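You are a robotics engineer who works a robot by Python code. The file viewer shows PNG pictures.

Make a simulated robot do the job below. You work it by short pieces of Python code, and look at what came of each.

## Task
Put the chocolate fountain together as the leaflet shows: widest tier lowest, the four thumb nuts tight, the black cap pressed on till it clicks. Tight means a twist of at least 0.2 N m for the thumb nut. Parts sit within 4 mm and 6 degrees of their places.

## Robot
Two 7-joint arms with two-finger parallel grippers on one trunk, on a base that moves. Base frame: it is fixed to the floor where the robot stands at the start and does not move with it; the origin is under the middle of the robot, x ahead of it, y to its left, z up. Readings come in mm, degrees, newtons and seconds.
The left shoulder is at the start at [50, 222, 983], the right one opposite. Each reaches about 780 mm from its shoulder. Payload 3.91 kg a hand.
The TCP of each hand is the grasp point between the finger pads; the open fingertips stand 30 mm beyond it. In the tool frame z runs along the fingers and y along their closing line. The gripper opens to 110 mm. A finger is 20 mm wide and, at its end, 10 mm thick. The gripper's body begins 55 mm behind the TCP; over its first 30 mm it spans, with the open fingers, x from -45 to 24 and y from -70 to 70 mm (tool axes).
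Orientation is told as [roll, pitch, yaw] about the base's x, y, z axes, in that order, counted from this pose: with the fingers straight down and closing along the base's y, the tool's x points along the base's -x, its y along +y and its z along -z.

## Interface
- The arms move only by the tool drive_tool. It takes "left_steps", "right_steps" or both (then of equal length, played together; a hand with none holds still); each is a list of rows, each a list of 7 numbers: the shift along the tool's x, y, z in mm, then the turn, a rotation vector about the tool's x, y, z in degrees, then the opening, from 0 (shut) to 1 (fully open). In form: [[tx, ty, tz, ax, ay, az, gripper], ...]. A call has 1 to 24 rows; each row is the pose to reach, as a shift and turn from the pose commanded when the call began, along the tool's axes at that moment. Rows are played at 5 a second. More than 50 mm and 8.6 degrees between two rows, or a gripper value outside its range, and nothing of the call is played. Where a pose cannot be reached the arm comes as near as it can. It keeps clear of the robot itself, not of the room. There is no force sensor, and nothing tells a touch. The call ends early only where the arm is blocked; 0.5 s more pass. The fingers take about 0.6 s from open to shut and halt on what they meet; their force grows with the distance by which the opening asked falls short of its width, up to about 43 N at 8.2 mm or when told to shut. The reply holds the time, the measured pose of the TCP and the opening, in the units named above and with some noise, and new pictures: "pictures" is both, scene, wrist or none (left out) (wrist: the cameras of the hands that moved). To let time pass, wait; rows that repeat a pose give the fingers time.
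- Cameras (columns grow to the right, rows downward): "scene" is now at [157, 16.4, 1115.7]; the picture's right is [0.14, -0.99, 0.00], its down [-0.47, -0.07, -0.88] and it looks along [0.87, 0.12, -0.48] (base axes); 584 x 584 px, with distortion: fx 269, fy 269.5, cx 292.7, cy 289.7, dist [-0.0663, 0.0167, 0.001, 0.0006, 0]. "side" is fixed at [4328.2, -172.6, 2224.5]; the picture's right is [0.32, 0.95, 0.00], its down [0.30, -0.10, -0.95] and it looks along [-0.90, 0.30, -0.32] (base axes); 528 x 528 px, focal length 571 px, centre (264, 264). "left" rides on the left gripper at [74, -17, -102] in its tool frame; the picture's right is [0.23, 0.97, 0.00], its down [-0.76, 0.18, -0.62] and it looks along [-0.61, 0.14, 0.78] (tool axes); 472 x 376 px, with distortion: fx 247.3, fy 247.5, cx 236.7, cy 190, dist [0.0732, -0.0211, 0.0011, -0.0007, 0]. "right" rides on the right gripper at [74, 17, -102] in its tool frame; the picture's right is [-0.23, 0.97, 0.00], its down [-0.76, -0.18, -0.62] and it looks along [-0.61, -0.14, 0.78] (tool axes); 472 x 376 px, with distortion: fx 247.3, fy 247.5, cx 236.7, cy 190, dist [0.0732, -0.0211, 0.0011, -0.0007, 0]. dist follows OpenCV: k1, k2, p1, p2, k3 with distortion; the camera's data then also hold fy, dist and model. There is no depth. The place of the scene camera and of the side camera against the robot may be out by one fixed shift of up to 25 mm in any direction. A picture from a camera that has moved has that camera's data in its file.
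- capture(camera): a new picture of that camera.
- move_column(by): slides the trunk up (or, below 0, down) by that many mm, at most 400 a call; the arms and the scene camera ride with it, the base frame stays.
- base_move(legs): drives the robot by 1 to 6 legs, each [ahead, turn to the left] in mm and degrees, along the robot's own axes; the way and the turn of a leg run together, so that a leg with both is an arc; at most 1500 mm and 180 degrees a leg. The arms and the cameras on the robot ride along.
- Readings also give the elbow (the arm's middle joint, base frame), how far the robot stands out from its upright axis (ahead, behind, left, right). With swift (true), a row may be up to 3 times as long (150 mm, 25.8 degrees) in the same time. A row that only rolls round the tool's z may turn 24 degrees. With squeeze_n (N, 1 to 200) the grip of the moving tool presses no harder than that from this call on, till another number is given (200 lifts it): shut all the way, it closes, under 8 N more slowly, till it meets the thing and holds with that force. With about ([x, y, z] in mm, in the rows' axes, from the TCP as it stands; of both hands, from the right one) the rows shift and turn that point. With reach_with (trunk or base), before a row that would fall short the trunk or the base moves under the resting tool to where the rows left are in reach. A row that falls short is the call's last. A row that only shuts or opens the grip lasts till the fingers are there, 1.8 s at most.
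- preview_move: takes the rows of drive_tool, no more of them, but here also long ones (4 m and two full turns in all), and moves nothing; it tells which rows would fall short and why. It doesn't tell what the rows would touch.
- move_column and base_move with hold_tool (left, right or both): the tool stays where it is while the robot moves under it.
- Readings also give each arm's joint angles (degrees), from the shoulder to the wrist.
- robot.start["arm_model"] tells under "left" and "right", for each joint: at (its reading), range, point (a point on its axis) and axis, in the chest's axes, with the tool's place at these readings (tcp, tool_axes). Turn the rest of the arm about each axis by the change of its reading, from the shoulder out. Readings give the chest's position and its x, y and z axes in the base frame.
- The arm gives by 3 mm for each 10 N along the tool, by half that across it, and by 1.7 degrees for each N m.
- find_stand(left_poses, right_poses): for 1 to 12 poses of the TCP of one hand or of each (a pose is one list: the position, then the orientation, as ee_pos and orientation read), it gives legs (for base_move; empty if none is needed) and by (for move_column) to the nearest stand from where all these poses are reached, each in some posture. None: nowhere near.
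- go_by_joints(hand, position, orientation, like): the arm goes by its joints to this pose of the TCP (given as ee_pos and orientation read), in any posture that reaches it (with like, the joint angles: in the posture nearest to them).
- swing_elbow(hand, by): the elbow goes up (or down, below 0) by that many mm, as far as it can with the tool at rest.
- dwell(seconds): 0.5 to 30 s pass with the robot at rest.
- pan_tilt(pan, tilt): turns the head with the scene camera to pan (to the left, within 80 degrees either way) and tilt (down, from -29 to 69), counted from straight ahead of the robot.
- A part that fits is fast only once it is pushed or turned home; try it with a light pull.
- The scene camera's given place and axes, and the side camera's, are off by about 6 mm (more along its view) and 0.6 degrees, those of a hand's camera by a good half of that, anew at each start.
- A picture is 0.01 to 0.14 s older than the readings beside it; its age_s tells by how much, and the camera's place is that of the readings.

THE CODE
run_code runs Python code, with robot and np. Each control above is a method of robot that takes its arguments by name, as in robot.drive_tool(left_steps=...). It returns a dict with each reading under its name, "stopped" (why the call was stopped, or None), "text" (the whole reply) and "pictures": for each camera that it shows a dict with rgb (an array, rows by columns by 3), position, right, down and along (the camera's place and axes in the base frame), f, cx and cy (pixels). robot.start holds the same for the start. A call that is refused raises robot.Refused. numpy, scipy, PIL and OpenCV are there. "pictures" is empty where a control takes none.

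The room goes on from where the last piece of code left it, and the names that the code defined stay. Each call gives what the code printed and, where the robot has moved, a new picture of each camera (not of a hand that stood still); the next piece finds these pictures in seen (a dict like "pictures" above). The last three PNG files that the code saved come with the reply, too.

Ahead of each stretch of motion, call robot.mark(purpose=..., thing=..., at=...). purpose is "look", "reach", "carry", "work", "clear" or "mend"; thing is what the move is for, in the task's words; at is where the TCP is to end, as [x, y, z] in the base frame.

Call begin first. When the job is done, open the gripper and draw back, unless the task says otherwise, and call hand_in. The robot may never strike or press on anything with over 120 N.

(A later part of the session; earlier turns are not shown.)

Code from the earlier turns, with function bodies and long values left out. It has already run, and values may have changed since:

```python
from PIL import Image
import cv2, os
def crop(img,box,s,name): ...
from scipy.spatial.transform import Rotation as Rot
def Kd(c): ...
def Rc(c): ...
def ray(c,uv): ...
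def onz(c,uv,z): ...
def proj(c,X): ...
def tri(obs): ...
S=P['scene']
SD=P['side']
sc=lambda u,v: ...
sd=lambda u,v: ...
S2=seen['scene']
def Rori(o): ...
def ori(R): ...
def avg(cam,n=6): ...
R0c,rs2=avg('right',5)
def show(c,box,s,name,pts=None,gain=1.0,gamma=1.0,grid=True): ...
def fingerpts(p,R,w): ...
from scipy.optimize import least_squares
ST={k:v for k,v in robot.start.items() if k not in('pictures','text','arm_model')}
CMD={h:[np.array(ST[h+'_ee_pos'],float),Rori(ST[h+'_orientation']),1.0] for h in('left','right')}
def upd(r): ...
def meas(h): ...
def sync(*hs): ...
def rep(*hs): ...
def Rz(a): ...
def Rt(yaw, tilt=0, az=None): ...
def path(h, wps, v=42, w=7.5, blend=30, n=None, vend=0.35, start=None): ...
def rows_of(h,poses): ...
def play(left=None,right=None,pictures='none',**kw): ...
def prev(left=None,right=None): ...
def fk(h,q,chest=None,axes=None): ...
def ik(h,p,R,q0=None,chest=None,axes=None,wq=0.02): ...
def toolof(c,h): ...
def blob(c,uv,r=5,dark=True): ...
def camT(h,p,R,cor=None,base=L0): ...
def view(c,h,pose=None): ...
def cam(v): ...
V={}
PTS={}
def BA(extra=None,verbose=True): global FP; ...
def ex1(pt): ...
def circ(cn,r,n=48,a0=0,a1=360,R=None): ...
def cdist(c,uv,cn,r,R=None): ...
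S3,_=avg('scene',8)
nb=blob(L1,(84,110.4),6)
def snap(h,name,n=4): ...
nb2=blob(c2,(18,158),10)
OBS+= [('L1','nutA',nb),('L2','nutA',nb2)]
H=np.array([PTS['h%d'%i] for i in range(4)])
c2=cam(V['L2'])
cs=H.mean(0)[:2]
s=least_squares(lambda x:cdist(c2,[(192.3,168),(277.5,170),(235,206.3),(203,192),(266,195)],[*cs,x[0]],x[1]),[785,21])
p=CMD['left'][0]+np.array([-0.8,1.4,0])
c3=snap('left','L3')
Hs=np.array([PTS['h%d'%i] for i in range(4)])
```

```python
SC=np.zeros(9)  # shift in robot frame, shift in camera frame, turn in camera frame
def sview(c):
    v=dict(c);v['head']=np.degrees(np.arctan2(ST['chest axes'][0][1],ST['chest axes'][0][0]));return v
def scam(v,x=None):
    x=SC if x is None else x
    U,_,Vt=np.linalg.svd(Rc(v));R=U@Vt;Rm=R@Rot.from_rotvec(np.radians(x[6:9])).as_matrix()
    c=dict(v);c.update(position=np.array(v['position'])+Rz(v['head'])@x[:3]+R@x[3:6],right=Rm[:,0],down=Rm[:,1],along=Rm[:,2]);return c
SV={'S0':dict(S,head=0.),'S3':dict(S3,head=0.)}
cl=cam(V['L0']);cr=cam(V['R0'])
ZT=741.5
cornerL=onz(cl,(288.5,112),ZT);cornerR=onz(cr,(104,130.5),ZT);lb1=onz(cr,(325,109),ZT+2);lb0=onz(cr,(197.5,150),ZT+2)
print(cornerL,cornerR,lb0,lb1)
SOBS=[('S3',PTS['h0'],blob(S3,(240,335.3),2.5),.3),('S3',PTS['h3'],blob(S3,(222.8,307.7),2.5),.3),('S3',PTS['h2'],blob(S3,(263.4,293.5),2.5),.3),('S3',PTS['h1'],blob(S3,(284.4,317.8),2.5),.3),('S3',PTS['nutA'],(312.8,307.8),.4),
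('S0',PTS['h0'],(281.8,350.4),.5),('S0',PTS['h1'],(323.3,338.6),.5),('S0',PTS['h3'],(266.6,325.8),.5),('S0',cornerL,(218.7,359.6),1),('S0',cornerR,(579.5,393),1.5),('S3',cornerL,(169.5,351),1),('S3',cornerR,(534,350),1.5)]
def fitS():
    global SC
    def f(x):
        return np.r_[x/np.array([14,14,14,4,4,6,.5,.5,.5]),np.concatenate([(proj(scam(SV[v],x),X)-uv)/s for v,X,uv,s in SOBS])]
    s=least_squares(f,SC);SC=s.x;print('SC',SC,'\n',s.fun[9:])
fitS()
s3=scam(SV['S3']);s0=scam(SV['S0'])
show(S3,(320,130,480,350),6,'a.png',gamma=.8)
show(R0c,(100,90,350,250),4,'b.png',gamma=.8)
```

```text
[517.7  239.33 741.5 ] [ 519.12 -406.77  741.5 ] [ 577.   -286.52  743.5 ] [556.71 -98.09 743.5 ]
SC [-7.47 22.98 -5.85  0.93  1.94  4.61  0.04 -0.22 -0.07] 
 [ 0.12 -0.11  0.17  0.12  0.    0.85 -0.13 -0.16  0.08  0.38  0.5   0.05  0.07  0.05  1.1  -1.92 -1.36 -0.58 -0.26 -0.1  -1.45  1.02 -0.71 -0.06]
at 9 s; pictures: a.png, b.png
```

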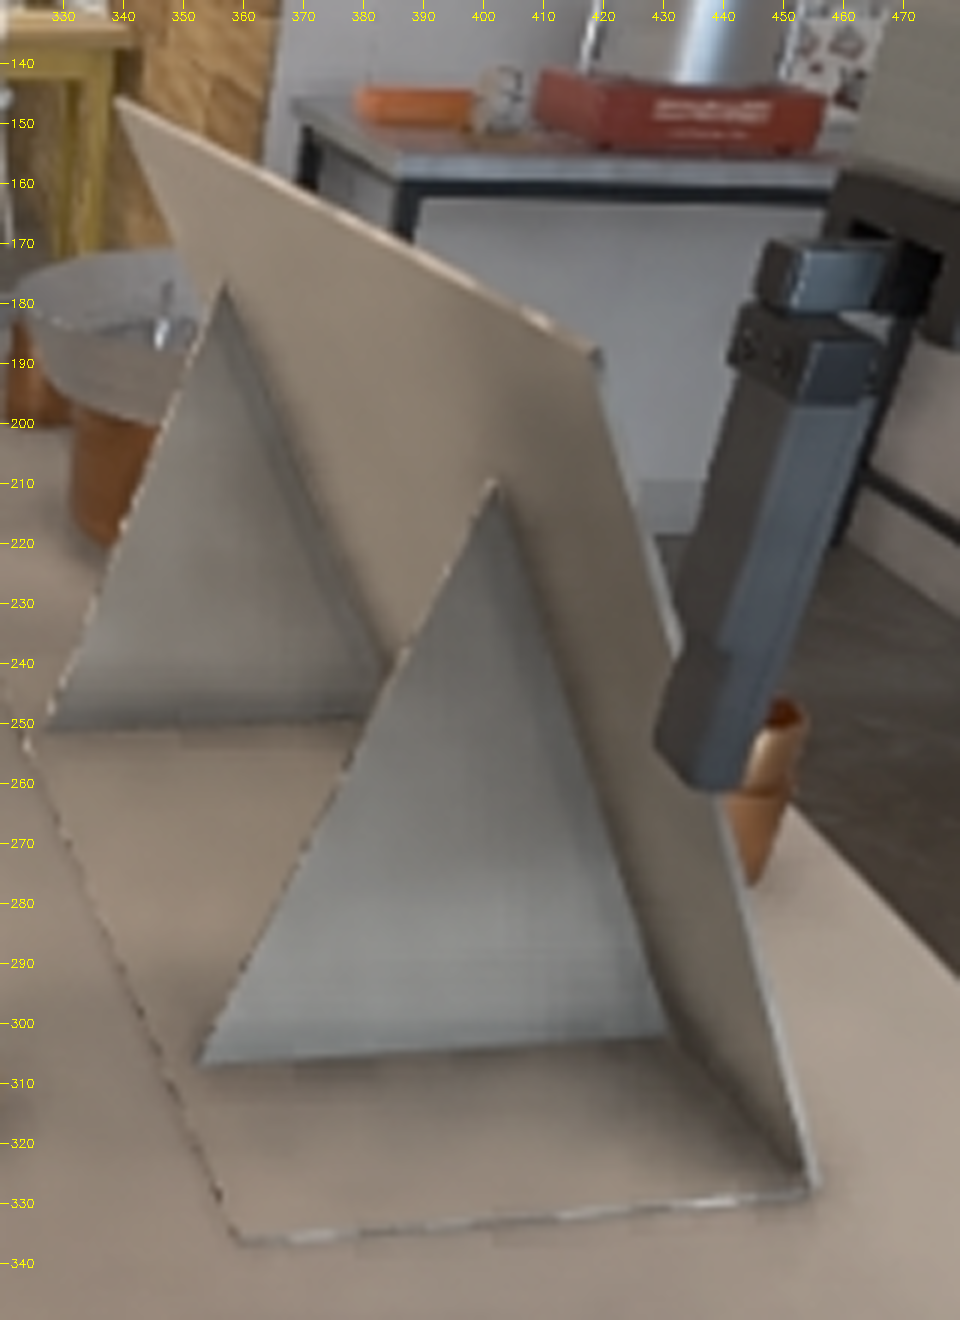

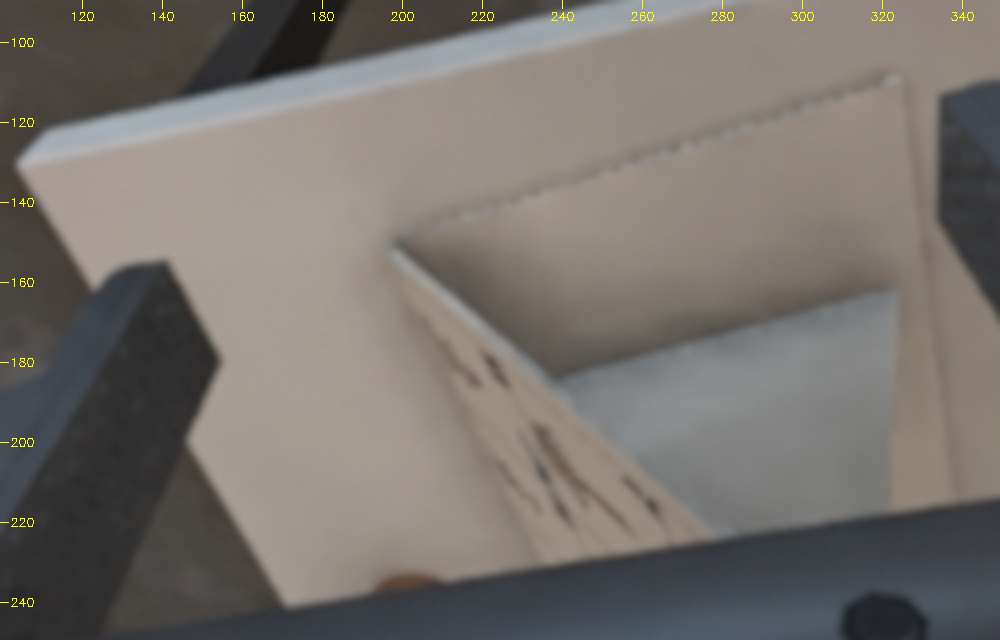

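```python
u=(lb1-lb0);u[2]=0;u/=np.linalg.norm(u);nx=np.array([u[1],-u[0],0])
o,v=ray(s3,(419,188));top0=o+v*((lb0-o)@nx)/(v@nx);top1=onz(s3,(339,146),top0[2]);print(top0,top1,nx)
lb2=lb0+(top1-top0);lb3=lb1+(top1-top0);print(lb2,lb3)
LEAF=np.array([lb0+a*(top1-top0)+b*(top0-lb0) for a in np.linspace(0,1,21) for b in np.linspace(0,1,16)]+[lb1+a*(top1-top0)+b*(lb0+0.72*(top0-lb0)-lb1) for a in(.2,.8) for b in np.linspace(0,1,12)])
def segd(Pp,a,b):
    t=np.clip((Pp-a)@(b-a)/((b-a)@(b-a)),0,1);return np.linalg.norm(Pp-a-t[:,None]*(b-a),axis=1).min()
def clear(h,q,obst=None,chest=None,axes=None):
    obst=LEAF if obst is None else obst
    p,R,J=fk(h,q,chest,axes);return np.array([segd(obst,J[1],J[3]),segd(obst,J[3],J[5]),segd(obst,J[5],p)])
def simq(h,poses,q0=None,**k):
    q=np.array(ST[h+'_joint angles'] if q0 is None else q0);out=[]
    for p,R,g in poses:
        q,e,J=ik(h,p,R,q,**k);out.append((q,e,J))
    return out
Rp=path('right',[([470,-40,900],Rt(0),0.7),([622,-17,830],Rt(0),0.45),([622,-17,775],None,None)])
for (q,e,J),pp in zip(simq('right',Rp),Rp): print(pp[0],q.round(0),round(e,1),J[3].round(0),clear('right',q).round(0))
# check of the model against the left arm's last moves
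print(simq('left',[(np.array([618.5,104.8,860.9]),Rt(-13.4),0)],q0=[91.5,30.6,-65.4,81.8,87.5,-115,50.9])[0][0])
```

```text
[ 561.51 -142.64 1004.66] [ 992.8   -99.34 1004.66] [0.99 0.11 0.  ]
[1008.29 -243.22  743.5 ] [988.01 -54.79 743.5 ]
[ 477.7  -180.77  965.32] [ 102.   41.  -72.   98.  -77.  113. -118.] 0.0 [ 336. -403. 1037.] [335. 177.  88.]
[ 475.7  -144.21  948.36] [ 100.   36.  -74.   99.  -77.  110. -113.] 0.0 [ 351. -383. 1034.] [311. 159.  86.]
[ 473.7  -107.65  931.39] [  99.   31.  -75.   99.  -79.  108. -109.] 0.0 [ 366. -359. 1030.] [284. 146.  95.]
[471.7  -71.1  914.43] [  98.   25.  -77.   98.  -80.  105. -106.] 0.0 [ 379. -333. 1025.] [257. 138. 115.]
[477.8  -41.1  897.52] [  97.   20.  -79.   94.  -83.  103. -105.] 0.0 [ 388. -307. 1019.] [232. 129. 132.]
[511.73 -33.69 880.78] [  95.   17.  -81.   86.  -86.  101. -111.] 0.0 [ 394. -291. 1013.] [217. 103. 120.]
[548.04 -28.19 864.06] [  94.   13.  -82.   75.  -88.   99. -118.] 0.0 [ 398. -270. 1007.] [201.  79. 115.]
[584.35 -22.7  847.34] [  93.    8.  -84.   62.  -90.   97. -126.] 0.0 [ 402. -243. 1001.] [184.  62. 117.]
[616.85 -17.78 828.14] [  92.    1.  -85.   47.  -92.   95. -134.] 0.0 [ 403. -210.  994.] [170.  56. 104.]
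[622.   -17.   791.14] [  88.    0.  -87.   45.  -93.   91. -136.] 0.0 [ 402. -204.  976.] [167.  62.  88.]
[622. -17. 775.] [  87.    0.  -87.   45.  -94.   90. -136.] 0.0 [ 402. -204.  968.] [166.  68.  82.]
[  89.03   14.57  -72.43   58.18   79.85 -104.14   28.8 ]
at 9 s; pictures: none, as the robot has not moved
```

```python
robot.mark(purpose='reach',thing='thumb nut (left hand lifts the tower foot clear)',at=[550,-17,825])
Lp=path('left',[([620,104,840],None,0),([400,290,900],Rt(0),0)],v=42)
Rp=path('right',[([465,-170,950],None,0.9),([465,-30,880],Rt(0),0.6),([550,-17,825],Rt(0),0.42)],v=32,n=len(Lp)+2)
Rp=[Rp[0]]+Rp
print(len(Lp),len(Rp),[round(float(np.linalg.norm(a[0]-b[0]))) for a,b in zip(Lp,Rp)])
prev(Lp+[Lp[-1]]*(len(Rp)-len(Lp)),Rp)
r=play(left=Lp,right=Rp);rep()
c=snap('right','R1');cl=snap('left','L4')
show(c,(100,50,400,280),4,'a.png',proj(c,[PTS['nutA']]),gamma=.7)
print(clear('right',ST['right_joint angles']))
```

```text
10 13 [366, 354, 340, 326, 314, 306, 303, 303, 317, 332]
PREVIEW every row is in reach
left pos [397.6, 285.0, 894.5] ori [-0.1, -0.2, 0.1] w 49.6 | cmd [400. 290. 900.] [0. 0. 0.] 
    q [93.6, 70.6, -72.0, 122.5, 102.7, -107.0, 54.2] elb [222.3, 497.9, 993.7]
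right pos [549.2, -17.7, 827.2] ori [0.1, 0.0, 0.1] w 45.8 | cmd [550. -17. 825.] [0. 0. 0.] 
    q [97.3, 11.8, -94.1, 74.5, -82.4, 89.4, -117.6] elb [396.3, -263.8, 1017.4]
t 12.2 base [52.4, 0.7, 0.0] chest [54.8, 0.1, 981.1] out [540.0, 293.0, 563.0, 326.0]
R1 [549.19 -16.9  827.13] [0.1  0.04 0.1 ] cam-only [549.19 -16.1  827.07]
L4 [398.54 286.11 895.07] [-0.1  -0.21  0.05] cam-only [399.48 287.22 895.65]
[199.98  77.19 125.89]
at 12 s; pictures: scene, right, left, side, a.png
```

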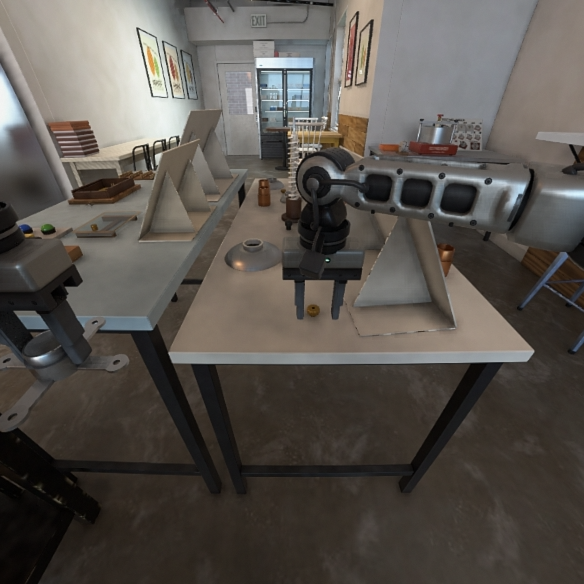

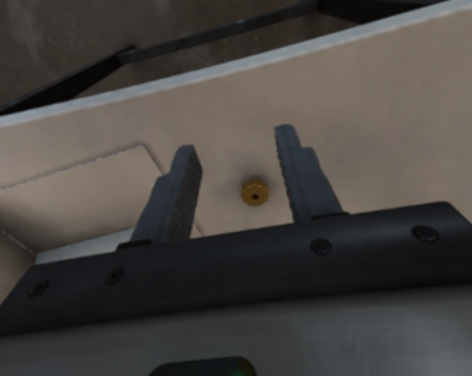

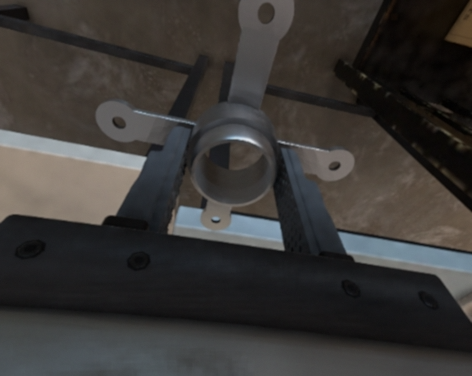

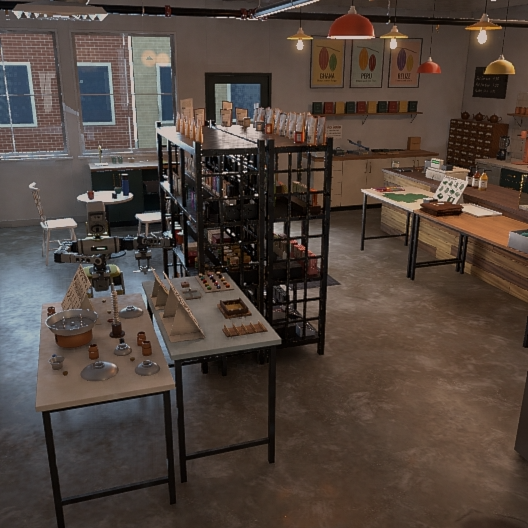

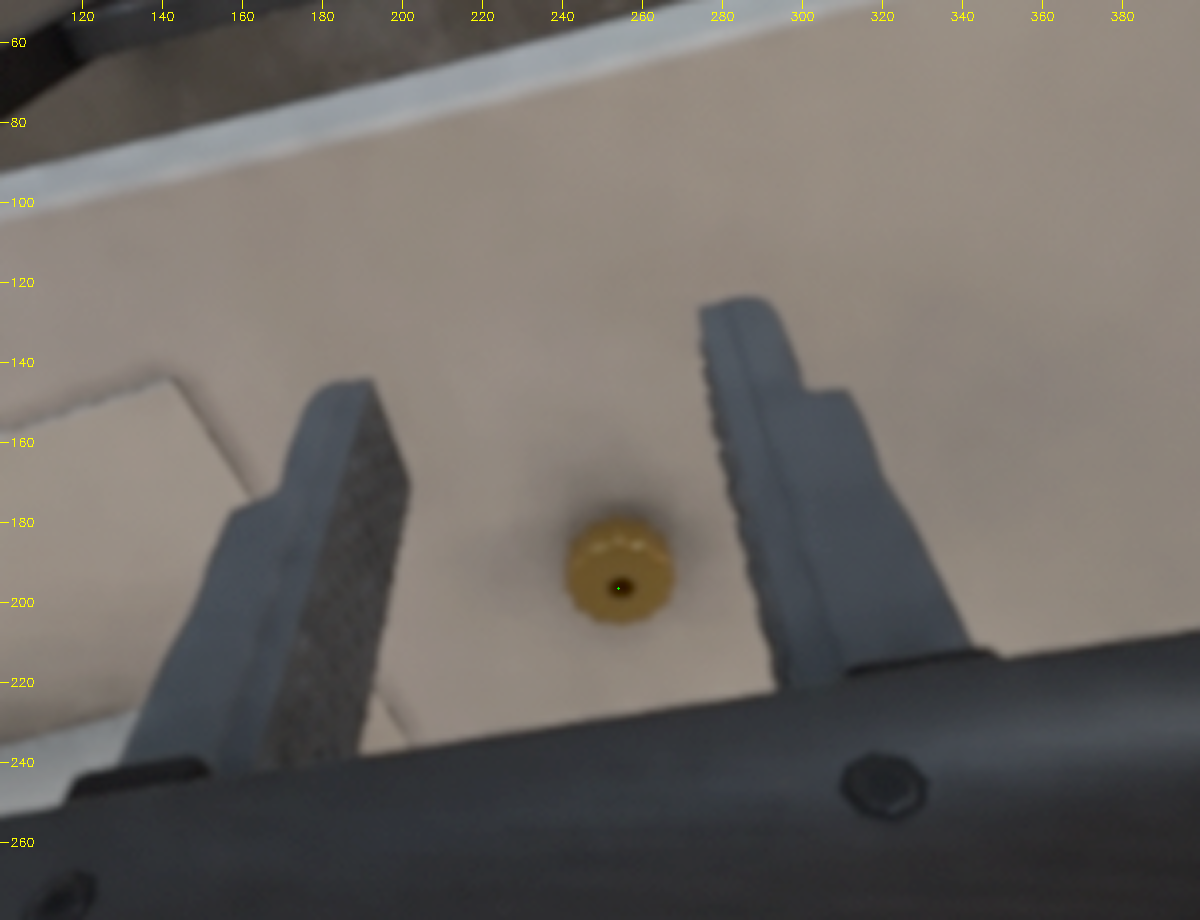

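```python
b=blob(cam(V['R1']),(254.8,196.3),4.5);print(b);OBS.append(('R1','nutA',b))
BA(ex1,verbose=False)
robot.mark(purpose='reach',thing='thumb nut',at=[622,-17,775])
upd(robot.swing_elbow(hand='right',by=-130));rep('right');sync()
print(clear('right',ST['right_joint angles']))
n=PTS['nutA']
Rp=path('right',[([n[0]-5,n[1],800],Rt(0),0.42),([n[0],n[1],778],None,None)],v=30,blend=12)
for (q,e,J),pp in zip(simq('right',Rp),Rp): print(pp[0],q.round(0),round(e,1),J[3].round(0),clear('right',q).round(0))
```

```text
(np.float64(254.86), np.float64(196.44))
cost 23.22566808089898
left [-0.66  1.98  3.25 -0.14 -0.06  0.33] +- [0.71 0.5  1.29 0.16 0.16 0.1 ]
right [-2.53  0.63  0.78  0.06 -0.14 -0.2 ] +- [0.71 0.52 1.25 0.2  0.15 0.11]
finger [ 1.26 29.54  9.52] [0.41 0.92 0.12]
h0 [557.75 119.01 744.14] +- [0.74 0.35 1.61]
h1 [606.45  39.15 744.14] +- [0.84 0.48 1.6 ]
h2 [686.36  87.8  744.12] +- [1.11 0.42 1.63]
h3 [637.69 167.71 744.2 ] +- [0.95 0.51 1.61]
nutA [622.3  -16.7  756.02] +- [0.93 0.6  1.62]
right pos [549.4, -18.0, 827.2] ori [0.2, 0.1, -0.1] w 45.8 | cmd [550. -17. 825.] [0. 0. 0.] 
    q [72.3, 5.1, -55.1, 74.5, -118.2, 114.9, -122.4] elb [391.9, -232.5, 906.2]
t 13.7 base [52.4, 0.7, 0.0] chest [54.4, -0.3, 983.1] out [542.0, 293.0, 563.0, 303.0]
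[179.05  87.09 124.47]
[562.73 -17.74 821.86] [  73.    4.  -56.   70. -119.  113. -125.] 0.0 [ 393. -227.  908.] [177.  82. 124.]
[584.94 -17.32 812.96] [  75.    2.  -57.   62. -120.  110. -130.] 0.0 [ 395. -217.  916.] [174.  77. 112.]
[607.14 -16.89 804.07] [  77.   -1.  -58.   52. -121.  106. -135.] 0.0 [ 396. -202.  925.] [171.  75.  98.]
[620.18 -16.7  787.33] [  77.   -3.  -59.   46. -122.  102. -139.] 0.0 [ 396. -191.  927.] [171.  79.  88.]
[622.3 -16.7 778. ] [  76.   -3.  -59.   44. -123.  101. -140.] 0.0 [ 395. -189.  924.] [171.  82.  83.]
at 14 s; pictures: scene, side
```

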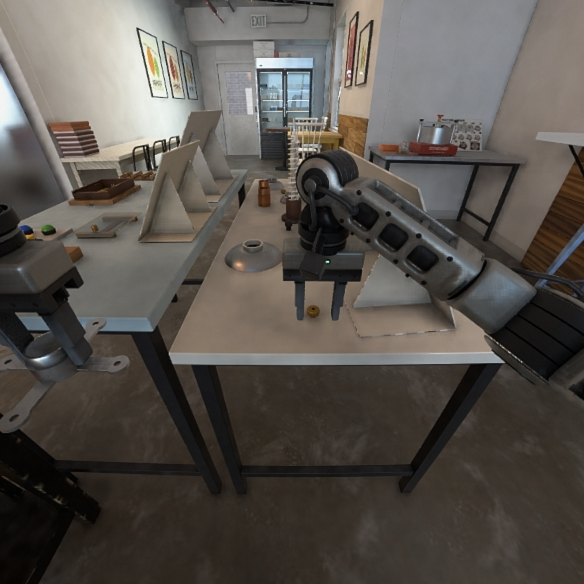

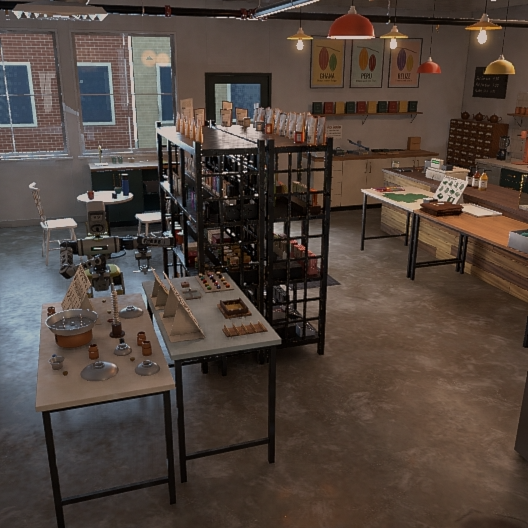

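```python
CMD['right'][0]=(V['R1']['p']+meas('right')[0]*.5)/1.5
n=PTS['nutA']
Rp=path('right',[([n[0]-5,n[1],800],Rt(0),0.42),([n[0],n[1],778],None,None)],v=30,blend=12)
r=play(right=Rp);rep('right');print(clear('right',ST['right_joint angles']))
c=snap('right','R2')
show(c,(170,90,310,210),8,'a.png',proj(c,[PTS['nutA']]),gamma=.7)
```

```text
right pos [624.1, -18.6, 776.4] ori [0.1, 0.1, 0.0] w 45.8 | cmd [622.3 -16.7 778. ] [0. 0. 0.] 
    q [79.0, -1.9, -65.7, 43.7, -115.6, 98.4, -138.6] elb [395.1, -195.0, 934.7]
t 15.0 base [52.4, 0.7, 0.0] chest [55.0, 0.6, 981.9] out [618.0, 293.0, 563.0, 293.0]
[168.16  76.82  80.66]
R2 [624.35 -18.32 776.85] [0.14 0.11 0.02] cam-only [624.6  -18.04 777.3 ]
at 15 s; pictures: scene, right, side, a.png
```

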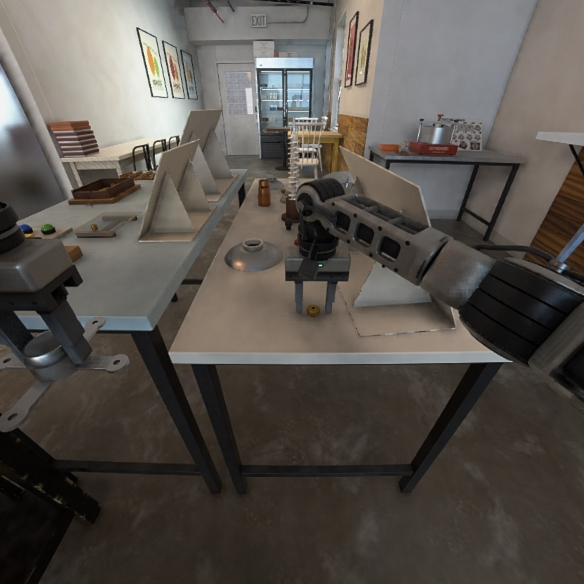

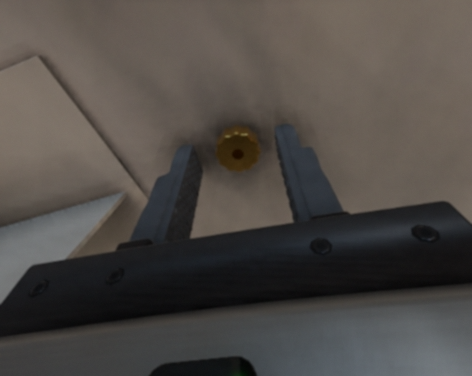

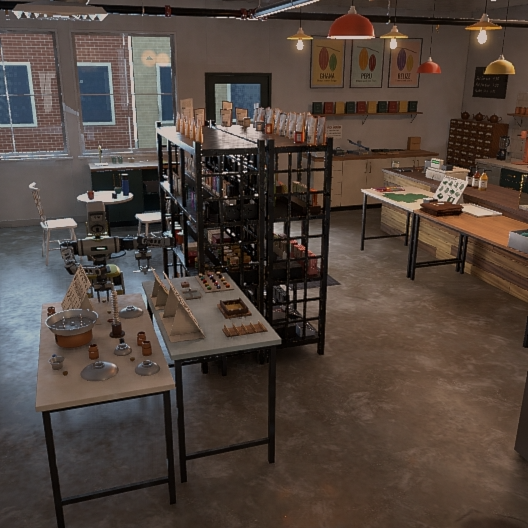

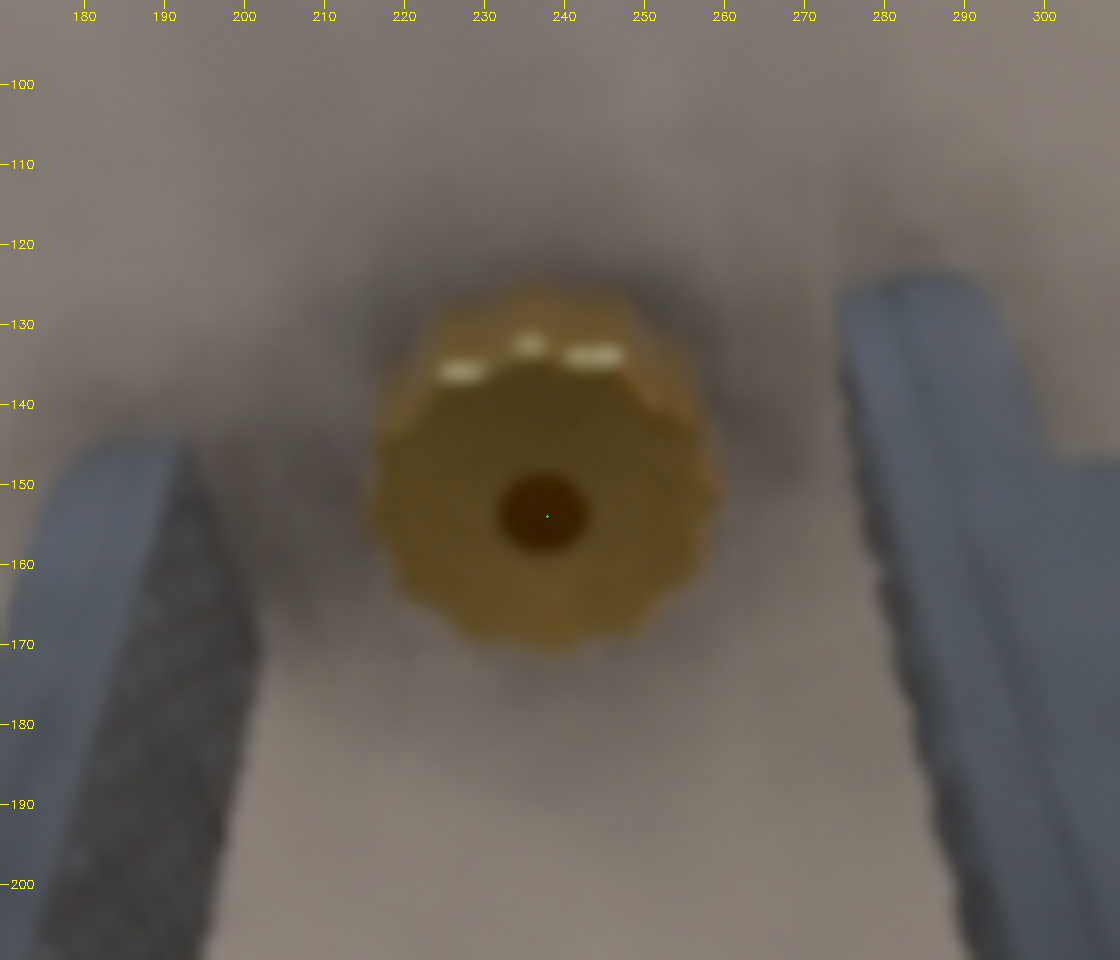

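```python
c=cam(V['R2']);b=blob(c,(237.4,153.7),8);OBS.append(('R2','nutA',b));BA(ex1,verbose=False)
d=PTS['nutA']-V['R2']['p'];print(d)
p=CMD['right'][0]+np.array([d[0]*1.2,d[1]*1.2,-1.0])
r=play(right=[(p,CMD['right'][1],0.34),(p,CMD['right'][1],0.3),(p,CMD['right'][1],0.0)]);rep('right')
c=snap('right','R3')
def intool(h,name,uv,z):
    c=camT(h,np.zeros(3),np.eye(3));return onz(c,uv,z)
b=blob(c,(237.4,153.7),8);print(b,intool('right','R3',b,V['R3']['p'][2]-756))
show(c,(170,90,310,210),6,'a.png',proj(c,[PTS['nutA']]),gamma=.7)
```

```text
cost 23.5109270241578
left [-0.67  1.99  3.21 -0.12 -0.06  0.34] +- [0.71 0.49 1.29 0.16 0.16 0.1 ]
right [-2.59  0.66  0.73  0.09 -0.15 -0.2 ] +- [0.69 0.49 1.24 0.19 0.14 0.11]
finger [ 1.27 29.55  9.52] [0.41 0.92 0.12]
h0 [557.68 119.01 744.11] +- [0.72 0.35 1.61]
h1 [606.37  39.12 744.11] +- [0.81 0.45 1.59]
h2 [686.3   87.76 744.08] +- [1.07 0.41 1.62]
h3 [637.65 167.7  744.16] +- [0.93 0.51 1.6 ]
nutA [622.23 -16.79 755.92] +- [0.87 0.45 1.59]
[ -2.12   1.53 -20.93]
right pos [620.1, -15.1, 774.5] ori [-0.3, 0.0, 0.1] w 24.3 | cmd [619.75 -14.86 777.  ] [0. 0. 0.] 
    q [78.7, -1.9, -66.0, 44.8, -115.8, 98.7, -137.7] elb [398.6, -194.3, 931.7]
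t 16.0 base [52.4, 0.7, 0.0] chest [55.0, 0.6, 981.9] out [614.0, 293.0, 563.0, 293.0]
R3 [620.47 -14.98 774.76] [-0.36  0.04  0.05] cam-only [620.85 -14.87 775.02]
(np.float64(236.34), np.float64(160.66)) [-0.8   0.07 18.76]
at 16 s; pictures: scene, right, side, a.png
```

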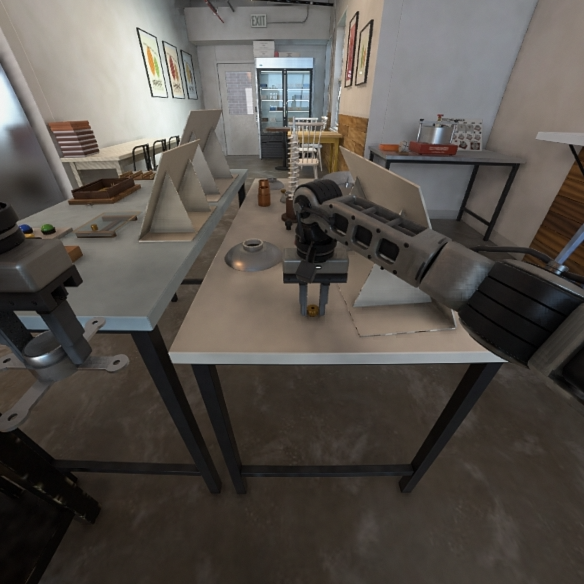

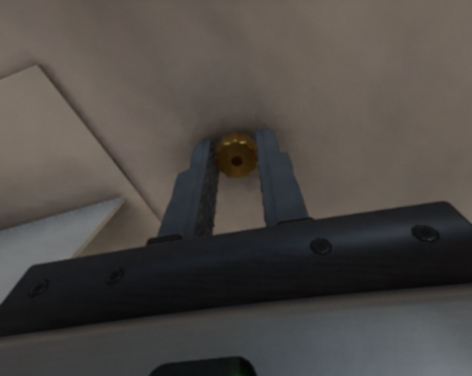

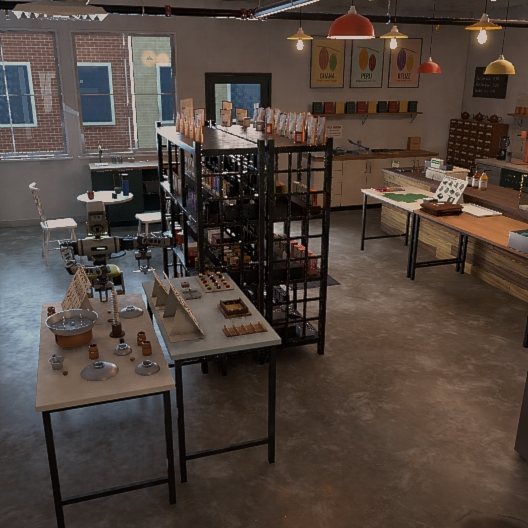

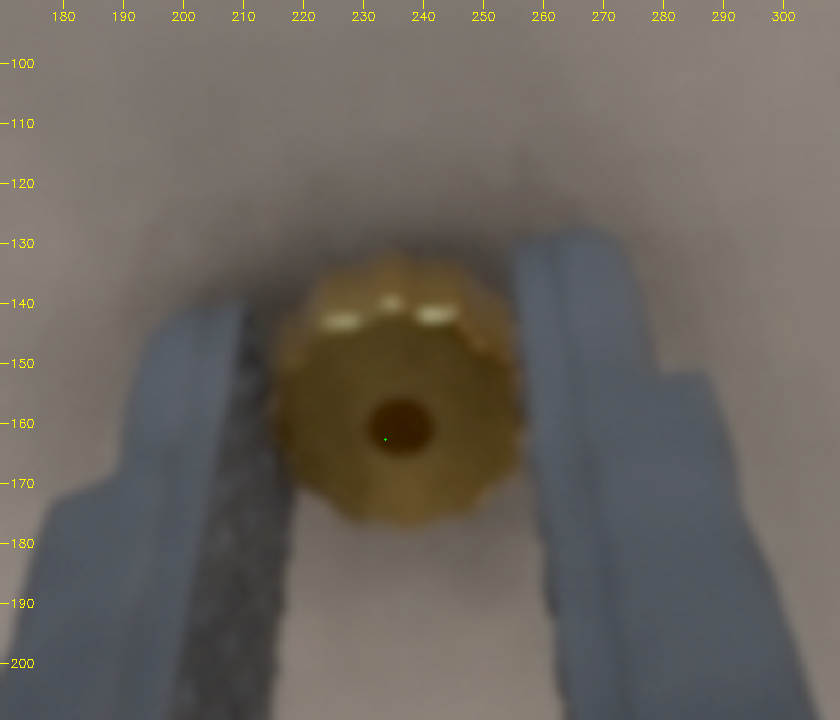

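```python
robot.mark(purpose='carry',thing='tower foot and thumb nut',at=[394,-270,897])
sync('right')
Rp=path('right',[([615,-15,800],None,0),([480,-30,830],None,0),([394,-270,897],Rt(0),0)],v=42,blend=25)
for (q,e,J),pp in zip(simq('right',Rp),Rp): print(clear('right',q).round(0),end='')
r=play(right=Rp);rep('right')
upd(robot.move_column(by=130));sync();rep()
```

```text
[168.  74.  94.][174.  75. 112.][182.  86. 122.][190. 104. 130.][203. 115. 132.][229. 116. 118.][260. 122. 115.][296. 134. 124.][334. 155. 141.][374. 182. 157.][413. 213. 176.][425. 226. 185.]right pos [393.6, -268.3, 896.9] ori [0.1, -0.1, 0.1] w 24.3 | cmd [ 394. -270.  897.] [ 0.  0. -0.] 
    q [95.1, 68.2, -73.2, 124.0, -76.0, 106.5, -121.9] elb [233.1, -489.9, 997.0]
t 18.8 base [52.4, 0.7, 0.0] chest [55.1, 0.6, 982.1] out [391.0, 293.0, 563.0, 557.0]
left pos [398.4, 288.1, 1024.2] ori [-0.1, -0.2, 0.1] w 49.6 | cmd [ 398.4  288.1 1024.2] [-0.1 -0.2  0.1] 
    q [94.5, 70.7, -73.3, 122.5, 102.7, -106.5, 54.0] elb [220.5, 496.7, 1127.1]
right pos [394.6, -268.7, 1025.6] ori [0.1, -0.1, 0.1] w 24.3 | cmd [ 394.6 -268.7 1025.6] [ 0.1 -0.1  0.1] 
    q [96.5, 68.3, -75.0, 124.0, -75.9, 105.8, -122.0] elb [233.3, -492.4, 1132.7]
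t 21.0 base [52.4, 0.7, 0.0] chest [54.7, -0.3, 1112.5] out [391.0, 293.0, 563.0, 557.0]
at 21 s; pictures: scene, right, left, side
```

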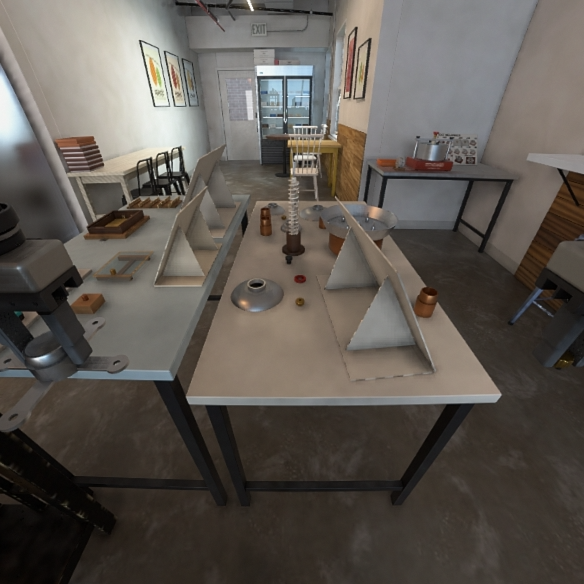

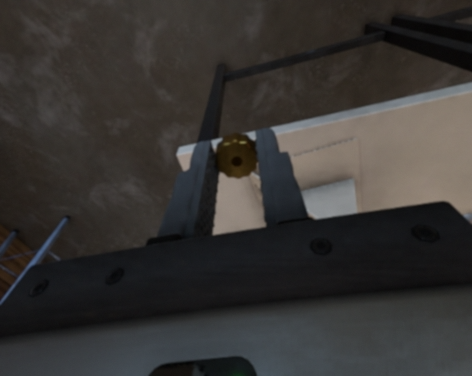

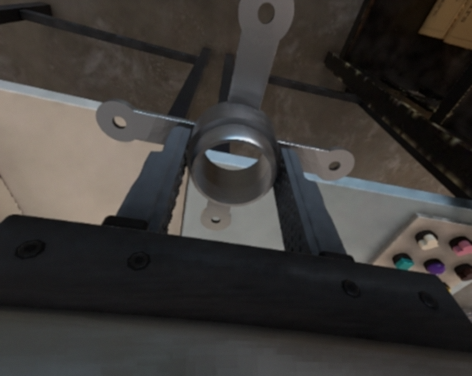

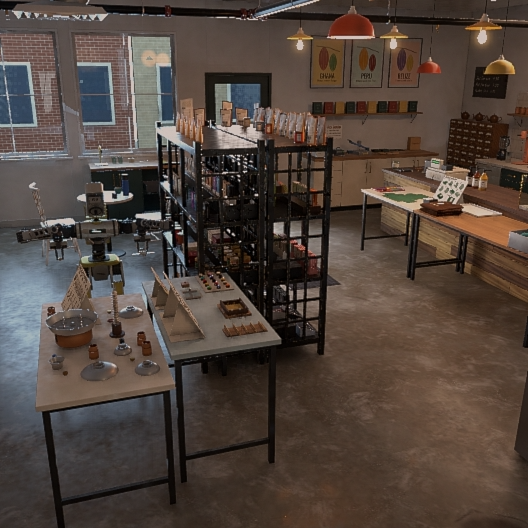

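```python
S4,_=avg('scene',10);SV['S4']=sview(S4);s4=scam(SV['S4'])
show(s4,(225,165,445,325),6,'a.png',gamma=.8)
s2=scam(dict(S2,head=0.))
print('counter',tri([(s4,(527,153)),(s3,(536,133))]),[onz(s2,uv,1080) for uv in[(320,135),(580,152)]])
def legsim(legs,st=None):
    x,y,th=st or (ST['chest position'][0],ST['chest position'][1],np.degrees(np.arctan2(ST['chest axes'][0][1],ST['chest axes'][0][0])))
    out=[]
    for a,t in legs:
        for i in range(50):
            th+=t/100;x+=a/50*np.cos(np.radians(th));y+=a/50*np.sin(np.radians(th));th+=t/100
        out.append((round(x),round(y),round(th,1)))
    return out
legs=[[-60,-80],[560,0],[600,80],[110,0],[215,90]]
print(legsim(legs))
robot.mark(purpose='carry',thing='tower foot and thumb nut, by way of the leaflet',at=[490,-390,1024])
r=upd(robot.base_move(legs=legs));sync();rep()
```

```text
counter (array([ 2291.35, -1677.68,   974.27]), [1.2, 1.2]) [array([ 150.09, -229.19, 1080.  ]), array([  38.95, -235.63, 1080.  ])]
[(12, 35, np.float64(-80.0)), (110, -516, np.float64(-80.0)), (533, -871, np.float64(0.0)), (643, -871, np.float64(0.0)), (780, -735, np.float64(90.0))]
left pos [449.0, -373.3, 1024.3] ori [-0.1, -0.2, 95.9] w 49.6 | cmd [ 449.  -373.3 1024.3] [-0.1 -0.2 95.9] 
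    q [94.4, 70.5, -73.1, 122.3, 102.8, -106.7, 54.1] elb [257.1, -570.8, 1127.7]
right pos [1000.0, -323.6, 1026.2] ori [0.0, -0.2, 95.6] w 24.3 | cmd [1000.  -323.6 1026.2] [-0.  -0.2 95.6] 
    q [96.3, 68.4, -74.7, 124.1, -75.9, 105.9, -122.0] elb [1238.3, -463.7, 1131.8]
t 36.0 base [767.4, -686.1, 95.9] chest [767.1, -686.6, 1112.4] out [392.0, 293.0, 562.0, 557.0]
at 36 s; pictures: scene, right, left, side, a.png
```

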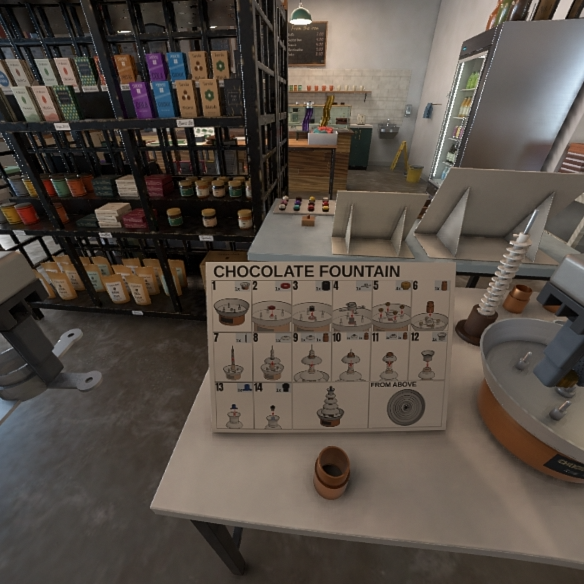

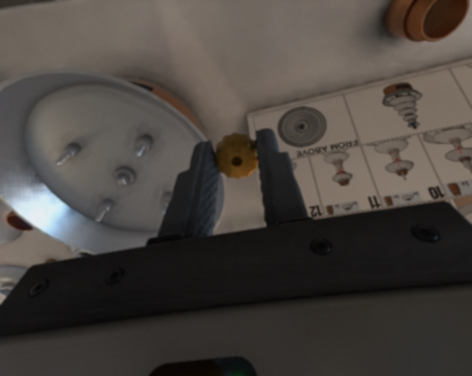

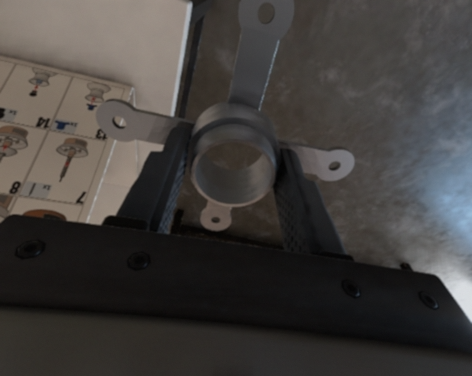

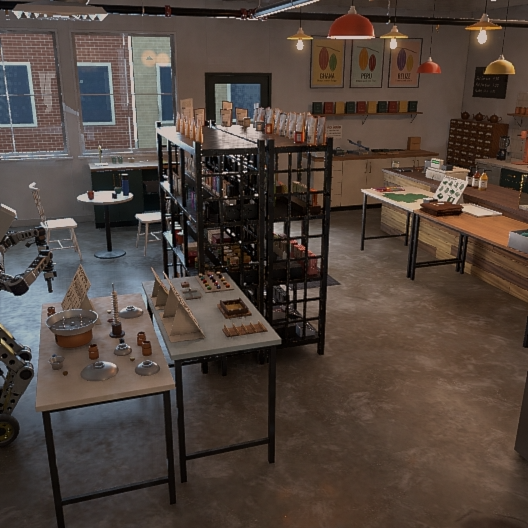

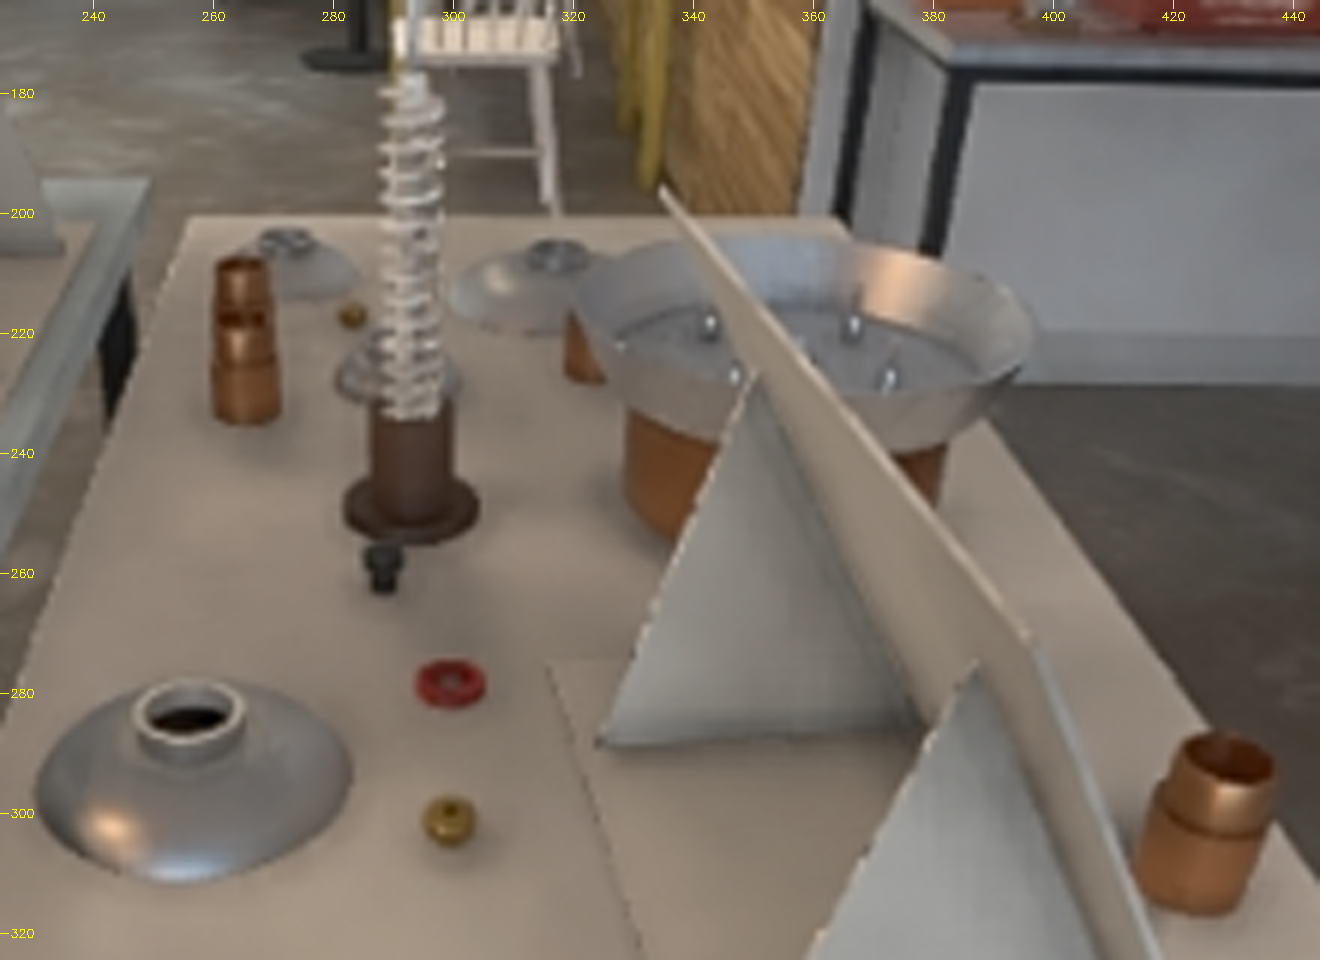

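```python
def avgf(camname,n):
    rs=[robot.capture(camera=camname)['pictures'][camname] for i in range(n)]
    c=dict(rs[-1]);c['f32']=np.mean([r['rgb'].astype(np.float32) for r in rs],0);c['rgb']=c['f32'].round().astype(np.uint8);return c
S5=avgf('scene',30);SV['S5']=sview(S5);s5=scam(SV['S5'])
def big(c,box,s,sharp=0.8,lo=15,hi=165):
    x0,y0,x1,y1=box;im=c.get('f32',c['rgb']).astype(np.float32)[y0:y1,x0:x1]
    im=cv2.resize(im,None,fx=s,fy=s,interpolation=cv2.INTER_LANCZOS4)
    im=im+sharp*(im-cv2.GaussianBlur(im,(0,0),s*0.9))
    return np.clip((im-lo)/(hi-lo)*255,0,255).astype(np.uint8)
Image.fromarray(big(S5,(203,258,460,436),6)).save('a.png')
Image.fromarray(big(S5,(206,276,336,436),9)).save('b.png')
Image.fromarray(big(S5,(326,276,456,436),9)).save('c.png')
```

```text
at 36 s; pictures: a.png, b.png, c.png
```

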